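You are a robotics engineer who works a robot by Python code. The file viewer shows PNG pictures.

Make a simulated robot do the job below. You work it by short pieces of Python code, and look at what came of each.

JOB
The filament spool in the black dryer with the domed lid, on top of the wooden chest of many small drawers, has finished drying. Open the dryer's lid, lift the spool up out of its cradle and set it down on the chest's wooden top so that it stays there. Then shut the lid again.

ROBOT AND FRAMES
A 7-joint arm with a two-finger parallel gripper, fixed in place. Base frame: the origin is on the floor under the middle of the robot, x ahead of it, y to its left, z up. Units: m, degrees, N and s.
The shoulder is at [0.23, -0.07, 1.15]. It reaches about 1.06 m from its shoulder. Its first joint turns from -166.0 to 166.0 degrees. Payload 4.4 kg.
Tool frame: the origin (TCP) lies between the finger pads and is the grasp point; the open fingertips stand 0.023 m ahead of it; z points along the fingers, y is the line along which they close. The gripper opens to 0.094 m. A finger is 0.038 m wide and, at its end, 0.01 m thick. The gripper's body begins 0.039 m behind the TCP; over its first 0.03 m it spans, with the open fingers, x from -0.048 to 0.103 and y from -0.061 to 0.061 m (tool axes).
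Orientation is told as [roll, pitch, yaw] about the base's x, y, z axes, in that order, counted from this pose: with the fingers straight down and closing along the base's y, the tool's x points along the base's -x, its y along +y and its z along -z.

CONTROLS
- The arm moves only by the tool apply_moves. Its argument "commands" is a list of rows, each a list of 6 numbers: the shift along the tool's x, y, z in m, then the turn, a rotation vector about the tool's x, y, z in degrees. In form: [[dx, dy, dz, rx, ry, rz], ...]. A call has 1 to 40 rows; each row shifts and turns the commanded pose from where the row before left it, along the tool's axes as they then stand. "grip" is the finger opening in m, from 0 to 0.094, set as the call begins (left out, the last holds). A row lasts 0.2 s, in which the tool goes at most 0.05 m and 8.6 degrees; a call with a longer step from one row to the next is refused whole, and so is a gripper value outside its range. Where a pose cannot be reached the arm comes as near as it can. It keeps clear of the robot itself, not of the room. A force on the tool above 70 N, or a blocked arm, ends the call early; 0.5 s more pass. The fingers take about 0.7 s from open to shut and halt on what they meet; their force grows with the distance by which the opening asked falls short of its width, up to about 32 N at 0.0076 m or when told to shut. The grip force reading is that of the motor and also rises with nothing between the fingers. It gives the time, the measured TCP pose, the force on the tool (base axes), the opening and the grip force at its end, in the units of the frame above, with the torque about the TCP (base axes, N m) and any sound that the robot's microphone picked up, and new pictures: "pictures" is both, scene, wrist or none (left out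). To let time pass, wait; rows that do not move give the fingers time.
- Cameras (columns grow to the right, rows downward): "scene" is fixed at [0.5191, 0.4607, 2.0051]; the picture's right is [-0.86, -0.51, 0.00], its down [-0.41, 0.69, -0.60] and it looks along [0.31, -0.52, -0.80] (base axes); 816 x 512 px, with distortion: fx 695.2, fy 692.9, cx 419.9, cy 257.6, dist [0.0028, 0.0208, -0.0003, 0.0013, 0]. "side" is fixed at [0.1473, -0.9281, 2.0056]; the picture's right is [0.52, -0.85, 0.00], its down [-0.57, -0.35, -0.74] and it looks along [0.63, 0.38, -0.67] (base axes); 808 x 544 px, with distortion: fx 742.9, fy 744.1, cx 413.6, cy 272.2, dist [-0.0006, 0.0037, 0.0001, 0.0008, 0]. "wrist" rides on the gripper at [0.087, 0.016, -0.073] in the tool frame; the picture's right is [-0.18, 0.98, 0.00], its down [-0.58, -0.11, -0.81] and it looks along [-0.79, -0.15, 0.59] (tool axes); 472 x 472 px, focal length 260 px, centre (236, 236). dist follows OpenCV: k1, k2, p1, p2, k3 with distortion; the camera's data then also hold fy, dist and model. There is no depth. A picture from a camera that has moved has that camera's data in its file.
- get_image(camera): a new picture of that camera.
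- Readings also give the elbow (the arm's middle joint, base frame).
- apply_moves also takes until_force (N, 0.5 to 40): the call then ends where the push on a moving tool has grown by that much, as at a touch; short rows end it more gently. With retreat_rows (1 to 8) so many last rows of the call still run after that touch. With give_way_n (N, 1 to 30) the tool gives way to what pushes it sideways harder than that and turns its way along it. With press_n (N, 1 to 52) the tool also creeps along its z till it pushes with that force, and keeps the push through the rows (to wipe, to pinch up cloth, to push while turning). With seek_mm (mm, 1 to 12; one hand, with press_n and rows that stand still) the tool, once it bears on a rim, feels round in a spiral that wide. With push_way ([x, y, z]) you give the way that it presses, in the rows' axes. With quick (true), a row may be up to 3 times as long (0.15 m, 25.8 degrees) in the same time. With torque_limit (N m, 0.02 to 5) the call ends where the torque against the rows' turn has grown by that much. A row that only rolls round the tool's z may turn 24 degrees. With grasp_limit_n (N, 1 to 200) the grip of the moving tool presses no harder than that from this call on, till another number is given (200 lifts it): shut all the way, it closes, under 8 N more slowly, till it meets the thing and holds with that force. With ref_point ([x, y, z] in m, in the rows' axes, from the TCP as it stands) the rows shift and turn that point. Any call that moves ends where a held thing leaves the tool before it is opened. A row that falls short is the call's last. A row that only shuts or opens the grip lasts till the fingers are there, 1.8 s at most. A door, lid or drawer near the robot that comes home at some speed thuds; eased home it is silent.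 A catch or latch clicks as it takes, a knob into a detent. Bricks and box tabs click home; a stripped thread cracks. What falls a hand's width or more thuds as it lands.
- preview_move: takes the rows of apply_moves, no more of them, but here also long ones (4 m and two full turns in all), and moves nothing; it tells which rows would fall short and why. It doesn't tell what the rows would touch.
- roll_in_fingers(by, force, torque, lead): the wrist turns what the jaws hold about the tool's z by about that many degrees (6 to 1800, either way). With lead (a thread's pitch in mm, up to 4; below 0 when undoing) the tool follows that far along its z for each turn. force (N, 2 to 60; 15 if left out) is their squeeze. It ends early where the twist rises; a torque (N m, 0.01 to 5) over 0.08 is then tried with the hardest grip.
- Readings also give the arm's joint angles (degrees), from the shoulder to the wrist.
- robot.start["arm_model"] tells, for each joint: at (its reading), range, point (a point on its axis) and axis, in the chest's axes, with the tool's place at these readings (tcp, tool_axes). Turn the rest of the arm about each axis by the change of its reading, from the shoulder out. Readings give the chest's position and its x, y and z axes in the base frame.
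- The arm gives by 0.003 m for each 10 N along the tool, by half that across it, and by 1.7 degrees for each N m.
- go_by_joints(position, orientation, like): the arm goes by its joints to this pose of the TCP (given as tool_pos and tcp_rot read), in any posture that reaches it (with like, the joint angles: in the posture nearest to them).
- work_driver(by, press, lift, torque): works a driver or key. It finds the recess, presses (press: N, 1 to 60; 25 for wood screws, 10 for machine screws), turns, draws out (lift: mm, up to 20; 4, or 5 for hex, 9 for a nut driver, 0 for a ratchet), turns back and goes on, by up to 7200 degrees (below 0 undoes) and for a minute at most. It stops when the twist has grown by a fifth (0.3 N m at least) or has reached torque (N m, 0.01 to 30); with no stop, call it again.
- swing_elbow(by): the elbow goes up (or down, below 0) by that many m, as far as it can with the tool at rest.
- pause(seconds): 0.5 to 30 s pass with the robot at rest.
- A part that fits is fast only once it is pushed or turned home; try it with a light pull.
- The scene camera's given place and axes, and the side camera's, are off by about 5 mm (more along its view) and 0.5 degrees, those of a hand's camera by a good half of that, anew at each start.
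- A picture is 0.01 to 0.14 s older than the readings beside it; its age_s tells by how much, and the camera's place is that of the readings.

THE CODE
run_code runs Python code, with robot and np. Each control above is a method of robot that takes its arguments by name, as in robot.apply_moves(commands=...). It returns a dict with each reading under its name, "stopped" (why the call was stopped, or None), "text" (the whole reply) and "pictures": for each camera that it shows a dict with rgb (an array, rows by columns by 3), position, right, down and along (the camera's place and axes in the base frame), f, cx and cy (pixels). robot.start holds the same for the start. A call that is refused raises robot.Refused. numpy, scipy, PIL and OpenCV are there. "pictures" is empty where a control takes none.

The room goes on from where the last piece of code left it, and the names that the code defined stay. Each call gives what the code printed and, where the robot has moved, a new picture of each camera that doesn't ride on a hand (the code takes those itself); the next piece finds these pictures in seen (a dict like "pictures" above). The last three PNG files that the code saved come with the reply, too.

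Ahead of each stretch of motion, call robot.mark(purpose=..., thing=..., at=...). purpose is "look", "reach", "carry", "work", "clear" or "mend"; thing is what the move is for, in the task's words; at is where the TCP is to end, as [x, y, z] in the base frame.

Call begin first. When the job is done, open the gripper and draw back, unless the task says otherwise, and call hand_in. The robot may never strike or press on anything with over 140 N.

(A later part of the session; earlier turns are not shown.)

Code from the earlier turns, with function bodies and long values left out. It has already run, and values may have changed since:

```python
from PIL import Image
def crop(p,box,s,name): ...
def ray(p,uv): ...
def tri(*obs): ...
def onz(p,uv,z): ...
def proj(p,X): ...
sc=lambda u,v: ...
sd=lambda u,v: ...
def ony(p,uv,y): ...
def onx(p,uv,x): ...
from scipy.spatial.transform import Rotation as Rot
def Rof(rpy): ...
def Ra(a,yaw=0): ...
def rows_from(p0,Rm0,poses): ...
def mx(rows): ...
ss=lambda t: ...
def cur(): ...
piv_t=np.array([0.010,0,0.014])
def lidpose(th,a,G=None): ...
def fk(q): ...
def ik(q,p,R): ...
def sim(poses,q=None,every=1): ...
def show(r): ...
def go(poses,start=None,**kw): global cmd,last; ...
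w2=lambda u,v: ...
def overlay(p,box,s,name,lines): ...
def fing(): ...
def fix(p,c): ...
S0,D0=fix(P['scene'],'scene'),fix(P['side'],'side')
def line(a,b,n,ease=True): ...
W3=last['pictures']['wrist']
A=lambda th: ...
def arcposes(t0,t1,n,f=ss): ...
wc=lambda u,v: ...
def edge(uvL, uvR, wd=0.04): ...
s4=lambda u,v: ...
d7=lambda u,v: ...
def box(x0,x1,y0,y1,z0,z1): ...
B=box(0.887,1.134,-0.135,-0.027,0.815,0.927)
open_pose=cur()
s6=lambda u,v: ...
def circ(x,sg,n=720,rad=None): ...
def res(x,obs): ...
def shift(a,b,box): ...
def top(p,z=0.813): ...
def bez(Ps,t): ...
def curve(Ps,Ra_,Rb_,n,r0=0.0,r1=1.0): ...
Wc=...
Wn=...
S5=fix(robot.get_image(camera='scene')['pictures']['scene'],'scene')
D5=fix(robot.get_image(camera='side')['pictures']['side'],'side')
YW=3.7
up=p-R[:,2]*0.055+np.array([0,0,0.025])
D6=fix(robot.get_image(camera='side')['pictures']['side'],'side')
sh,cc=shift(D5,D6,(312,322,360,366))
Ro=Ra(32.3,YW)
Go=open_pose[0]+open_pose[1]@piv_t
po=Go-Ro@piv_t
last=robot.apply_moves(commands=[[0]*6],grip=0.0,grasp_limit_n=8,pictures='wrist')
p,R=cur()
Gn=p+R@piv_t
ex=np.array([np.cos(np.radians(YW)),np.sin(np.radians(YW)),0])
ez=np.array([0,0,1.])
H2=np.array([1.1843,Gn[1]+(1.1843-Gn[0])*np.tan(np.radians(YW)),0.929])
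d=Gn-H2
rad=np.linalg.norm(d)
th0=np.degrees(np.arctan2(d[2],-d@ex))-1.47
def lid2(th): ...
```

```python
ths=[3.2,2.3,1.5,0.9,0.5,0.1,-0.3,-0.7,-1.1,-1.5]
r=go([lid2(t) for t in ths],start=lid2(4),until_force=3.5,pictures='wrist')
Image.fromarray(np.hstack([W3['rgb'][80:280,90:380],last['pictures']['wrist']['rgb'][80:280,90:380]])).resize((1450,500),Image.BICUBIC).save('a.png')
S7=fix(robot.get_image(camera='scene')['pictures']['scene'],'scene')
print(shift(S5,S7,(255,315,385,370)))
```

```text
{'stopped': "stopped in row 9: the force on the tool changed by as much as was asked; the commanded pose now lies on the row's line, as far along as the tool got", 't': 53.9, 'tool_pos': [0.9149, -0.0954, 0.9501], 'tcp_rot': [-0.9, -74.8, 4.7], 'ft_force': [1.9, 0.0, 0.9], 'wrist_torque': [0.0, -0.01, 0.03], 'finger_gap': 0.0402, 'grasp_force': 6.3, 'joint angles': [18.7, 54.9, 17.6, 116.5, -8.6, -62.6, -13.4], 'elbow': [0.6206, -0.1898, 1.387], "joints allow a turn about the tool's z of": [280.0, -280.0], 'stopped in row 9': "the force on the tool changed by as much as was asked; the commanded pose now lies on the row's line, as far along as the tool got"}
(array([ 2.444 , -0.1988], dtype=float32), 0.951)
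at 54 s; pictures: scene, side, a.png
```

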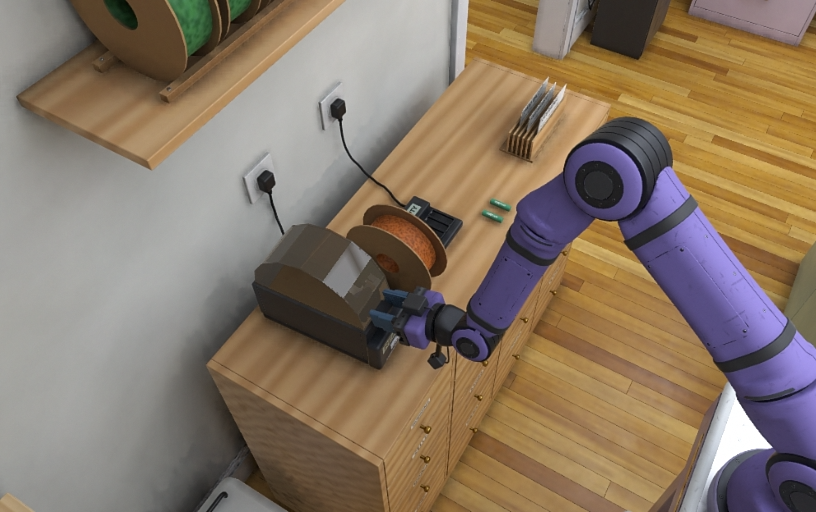

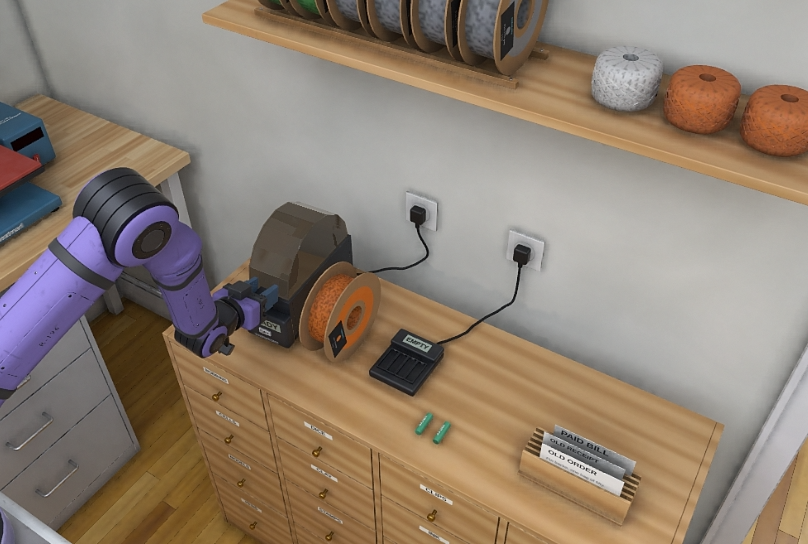

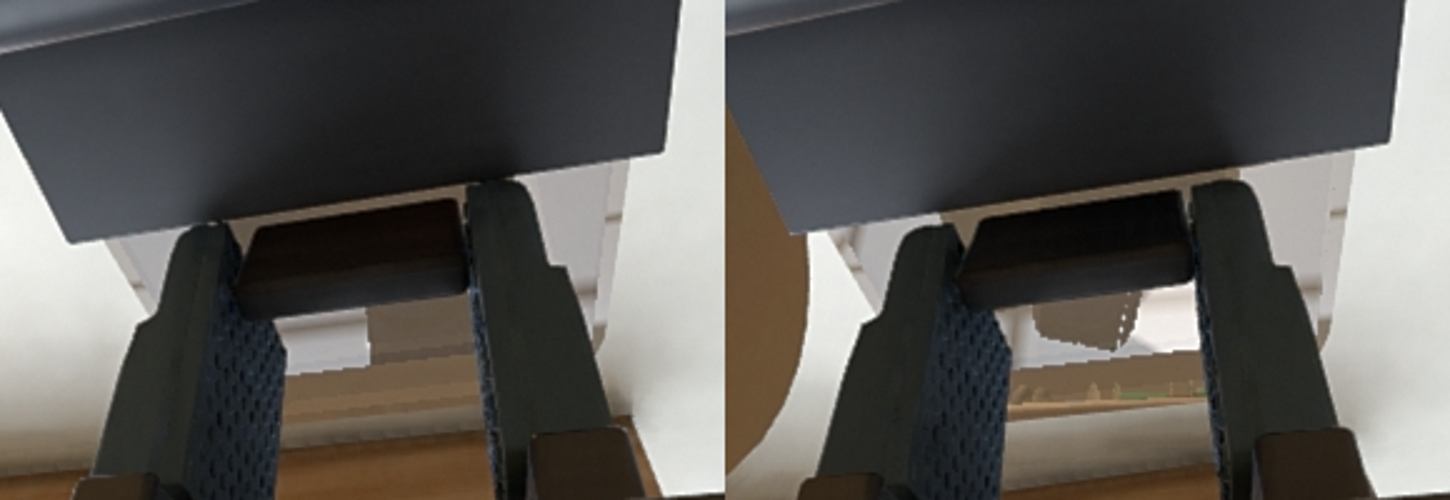

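```python
p,R=cur()
home=np.array([0.8645,-0.0802,p[2]]);Rh=Rot.from_euler('z',-3.9,degrees=True).as_matrix()@R
robot.mark(purpose='mend',thing='the dryer (slide it back to its place)',at=home.tolist())
r=go(line((p,R),(home,Rh),10),grip=0.0,grasp_limit_n=14,pictures='wrist')
Image.fromarray(np.hstack([W3['rgb'][80:280,90:380],last['pictures']['wrist']['rgb'][80:280,90:380]])).resize((1450,500),Image.BICUBIC).save('a.png')
S7=fix(robot.get_image(camera='scene')['pictures']['scene'],'scene');D7=fix(robot.get_image(camera='side')['pictures']['side'],'side')
overlay(S7,(240,190,480,400),4,'b.png',B)
overlay(D7,(200,190,400,380),5,'c.png',B)
```

```text
{'stopped': None, 't': 56.3, 'tool_pos': [0.8647, -0.0815, 0.9506], 'tcp_rot': [-0.5, -74.8, 0.2], 'ft_force': [4.2, -1.5, -0.1], 'wrist_torque': [-0.08, -0.1, 0.0], 'finger_gap': 0.0398, 'grasp_force': 12.3, 'joint angles': [16.9, 53.6, 18.0, 124.4, -1.7, -70.6, -15.0], 'elbow': [0.6131, -0.1737, 1.3966], "joints allow a turn about the tool's z of": [280.0, -280.0]}
at 56 s; pictures: scene, side, a.png, b.png, c.png
```

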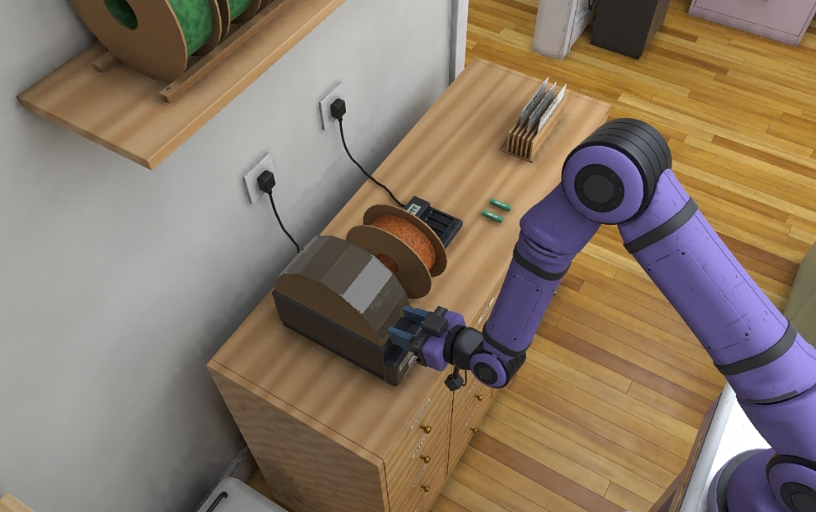

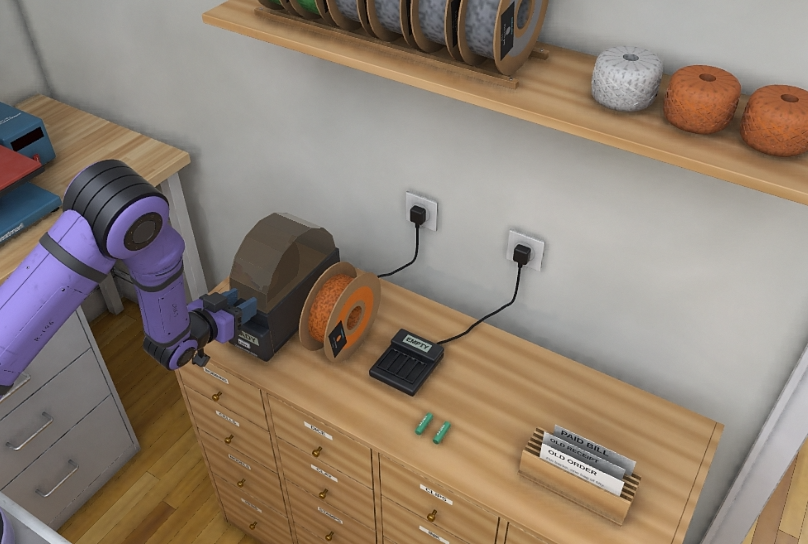

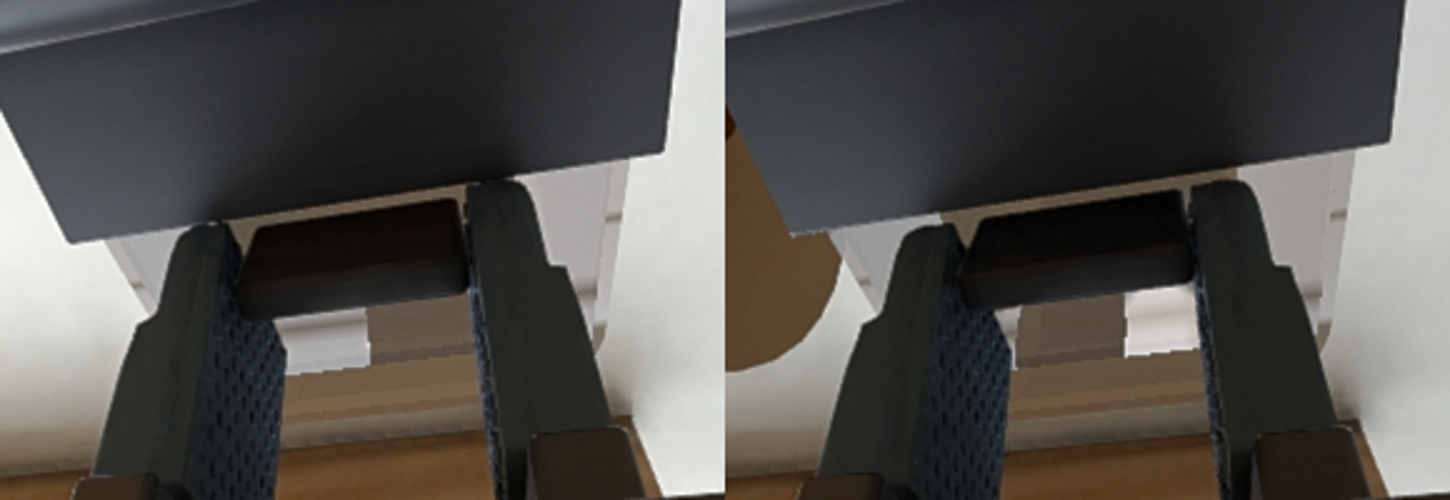

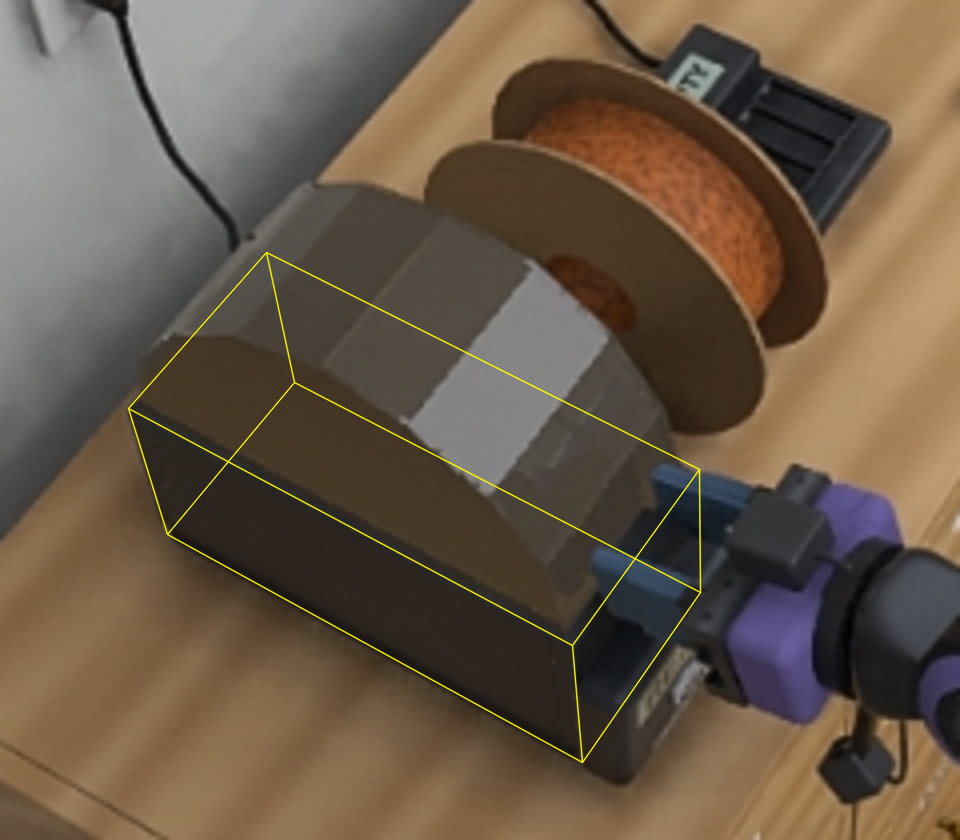

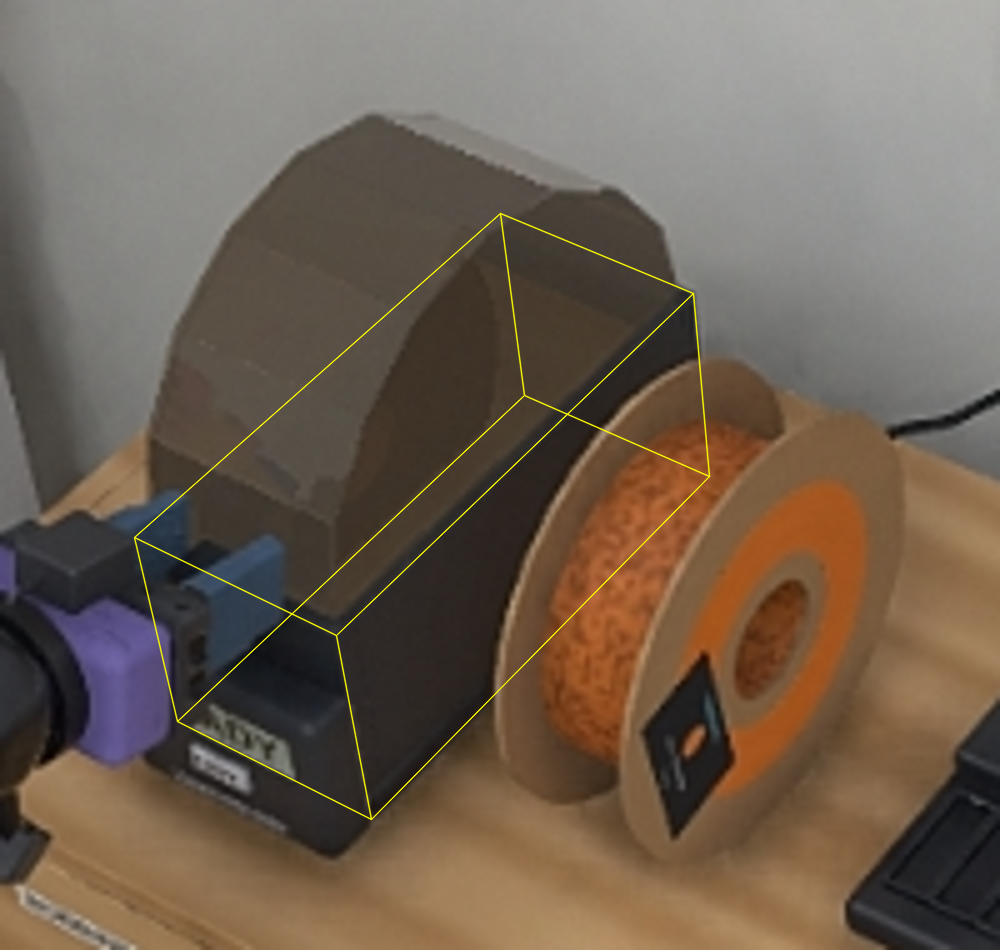

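```python
p,R=cur()
e=p+np.array([-0.11,0,0.07])
robot.mark(purpose='clear',thing="the dryer lid's tab",at=e.tolist())
last=robot.apply_moves(commands=[[0]*6],grip=0.094)
r=go(curve([p,p-0.06*R[:,2],e],R,Ra(25,0),7))
S8=fix(robot.get_image(camera='scene')['pictures']['scene'],'scene');D8=fix(robot.get_image(camera='side')['pictures']['side'],'side')
print('spool',shift(D5,D8,(312,322,360,366)),'lid',shift(D0,D8,(222,205,325,258)),shift(S0,S8,(270,232,340,300)),'panel',shift(D0,D8,(218,295,285,365)),'charger',shift(D0,D8,(385,325,460,450)))
Image.fromarray(np.hstack([D0['rgb'][195:380,205:395],D8['rgb'][195:380,205:395]])).resize((1520,740),Image.BICUBIC).save('a.png')
```

```text
{'stopped': None, 't': 58.8, 'tool_pos': [0.7553, -0.082, 1.0214], 'tcp_rot': [0.1, -65.1, 0.1], 'ft_force': [-0.5, 0.7, -0.5], 'wrist_torque': [-0.03, 0.02, 0.02], 'finger_gap': 0.0937, 'grasp_force': 0.1, 'joint angles': [20.0, 37.1, 20.1, 142.1, 1.7, -62.5, -13.3], 'elbow': [0.5283, -0.1652, 1.4977], "joints allow a turn about the tool's z of": [290.0, -290.0]}
spool (array([-0.0175,  0.0523], dtype=float32), 0.996) lid (array([ 0.3911, -0.087 ], dtype=float32), 0.987) (array([-0.0615, -0.2551], dtype=float32), 0.976) panel (array([ 0.4318, -0.1359], dtype=float32), 0.965) charger (array([-0.0555, -0.0356], dtype=float32), 0.998)
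at 59 s; pictures: scene, side, a.png
```

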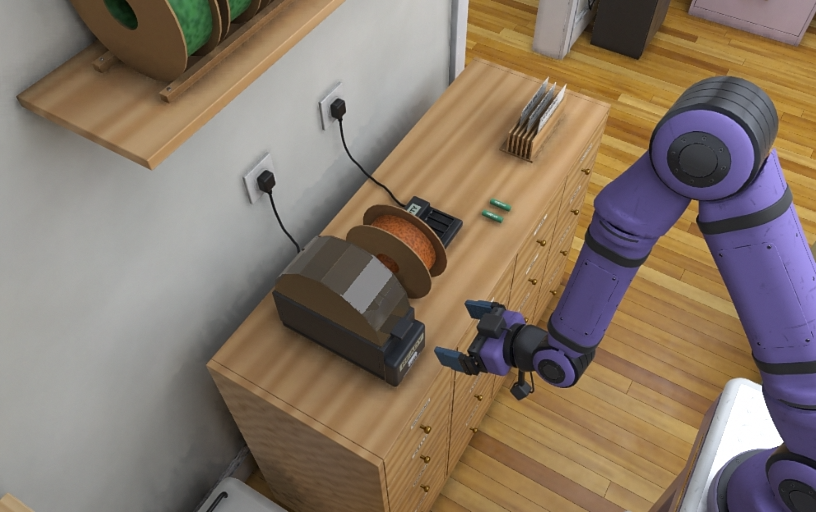

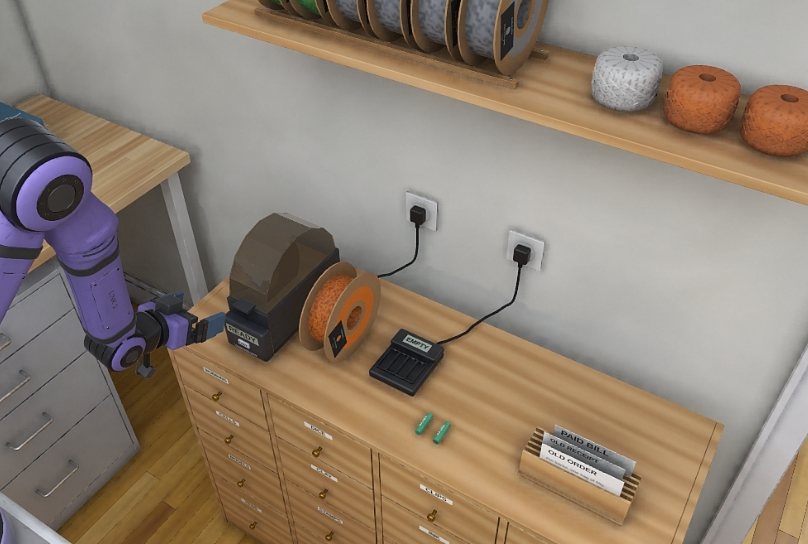

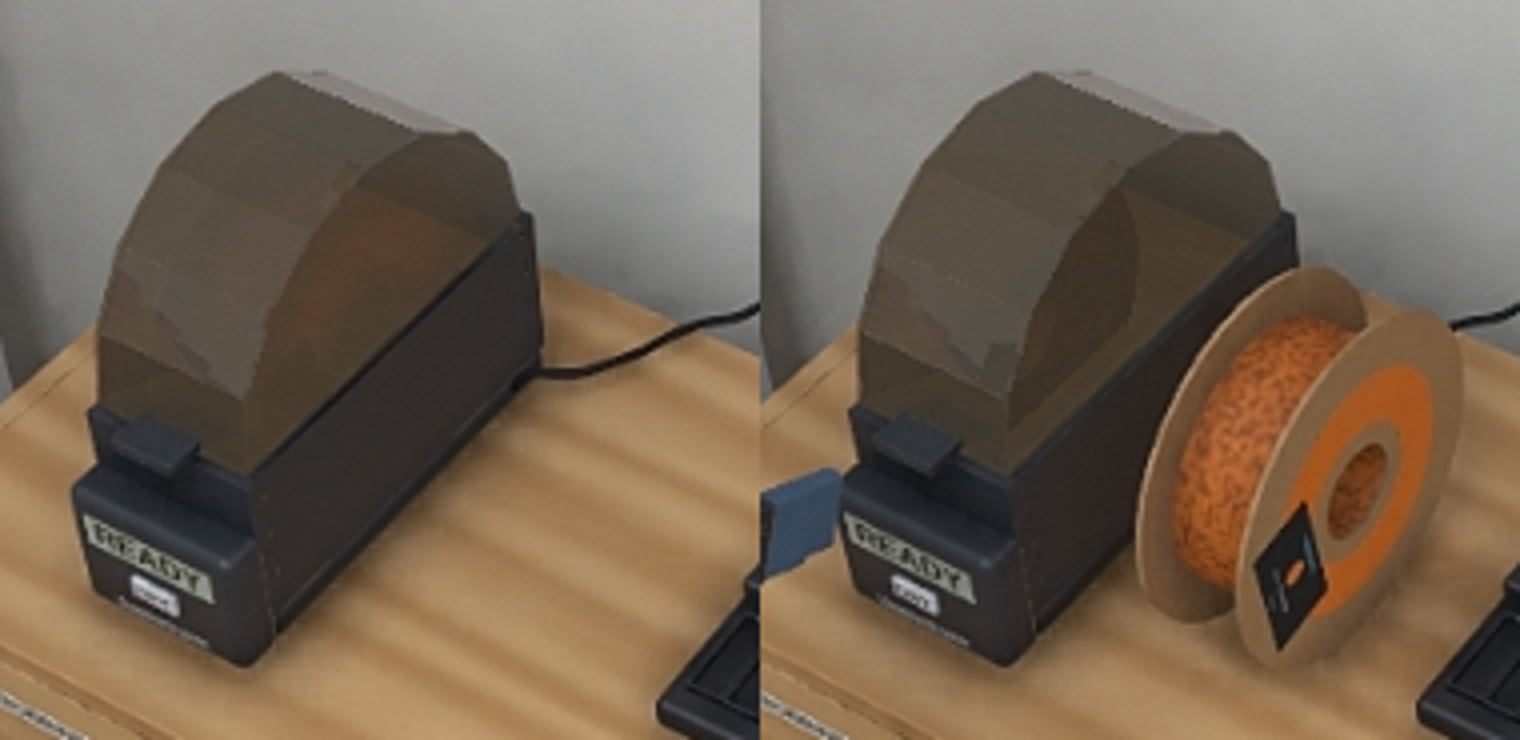

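Request:
hand_in()

```text
Handed in.
```

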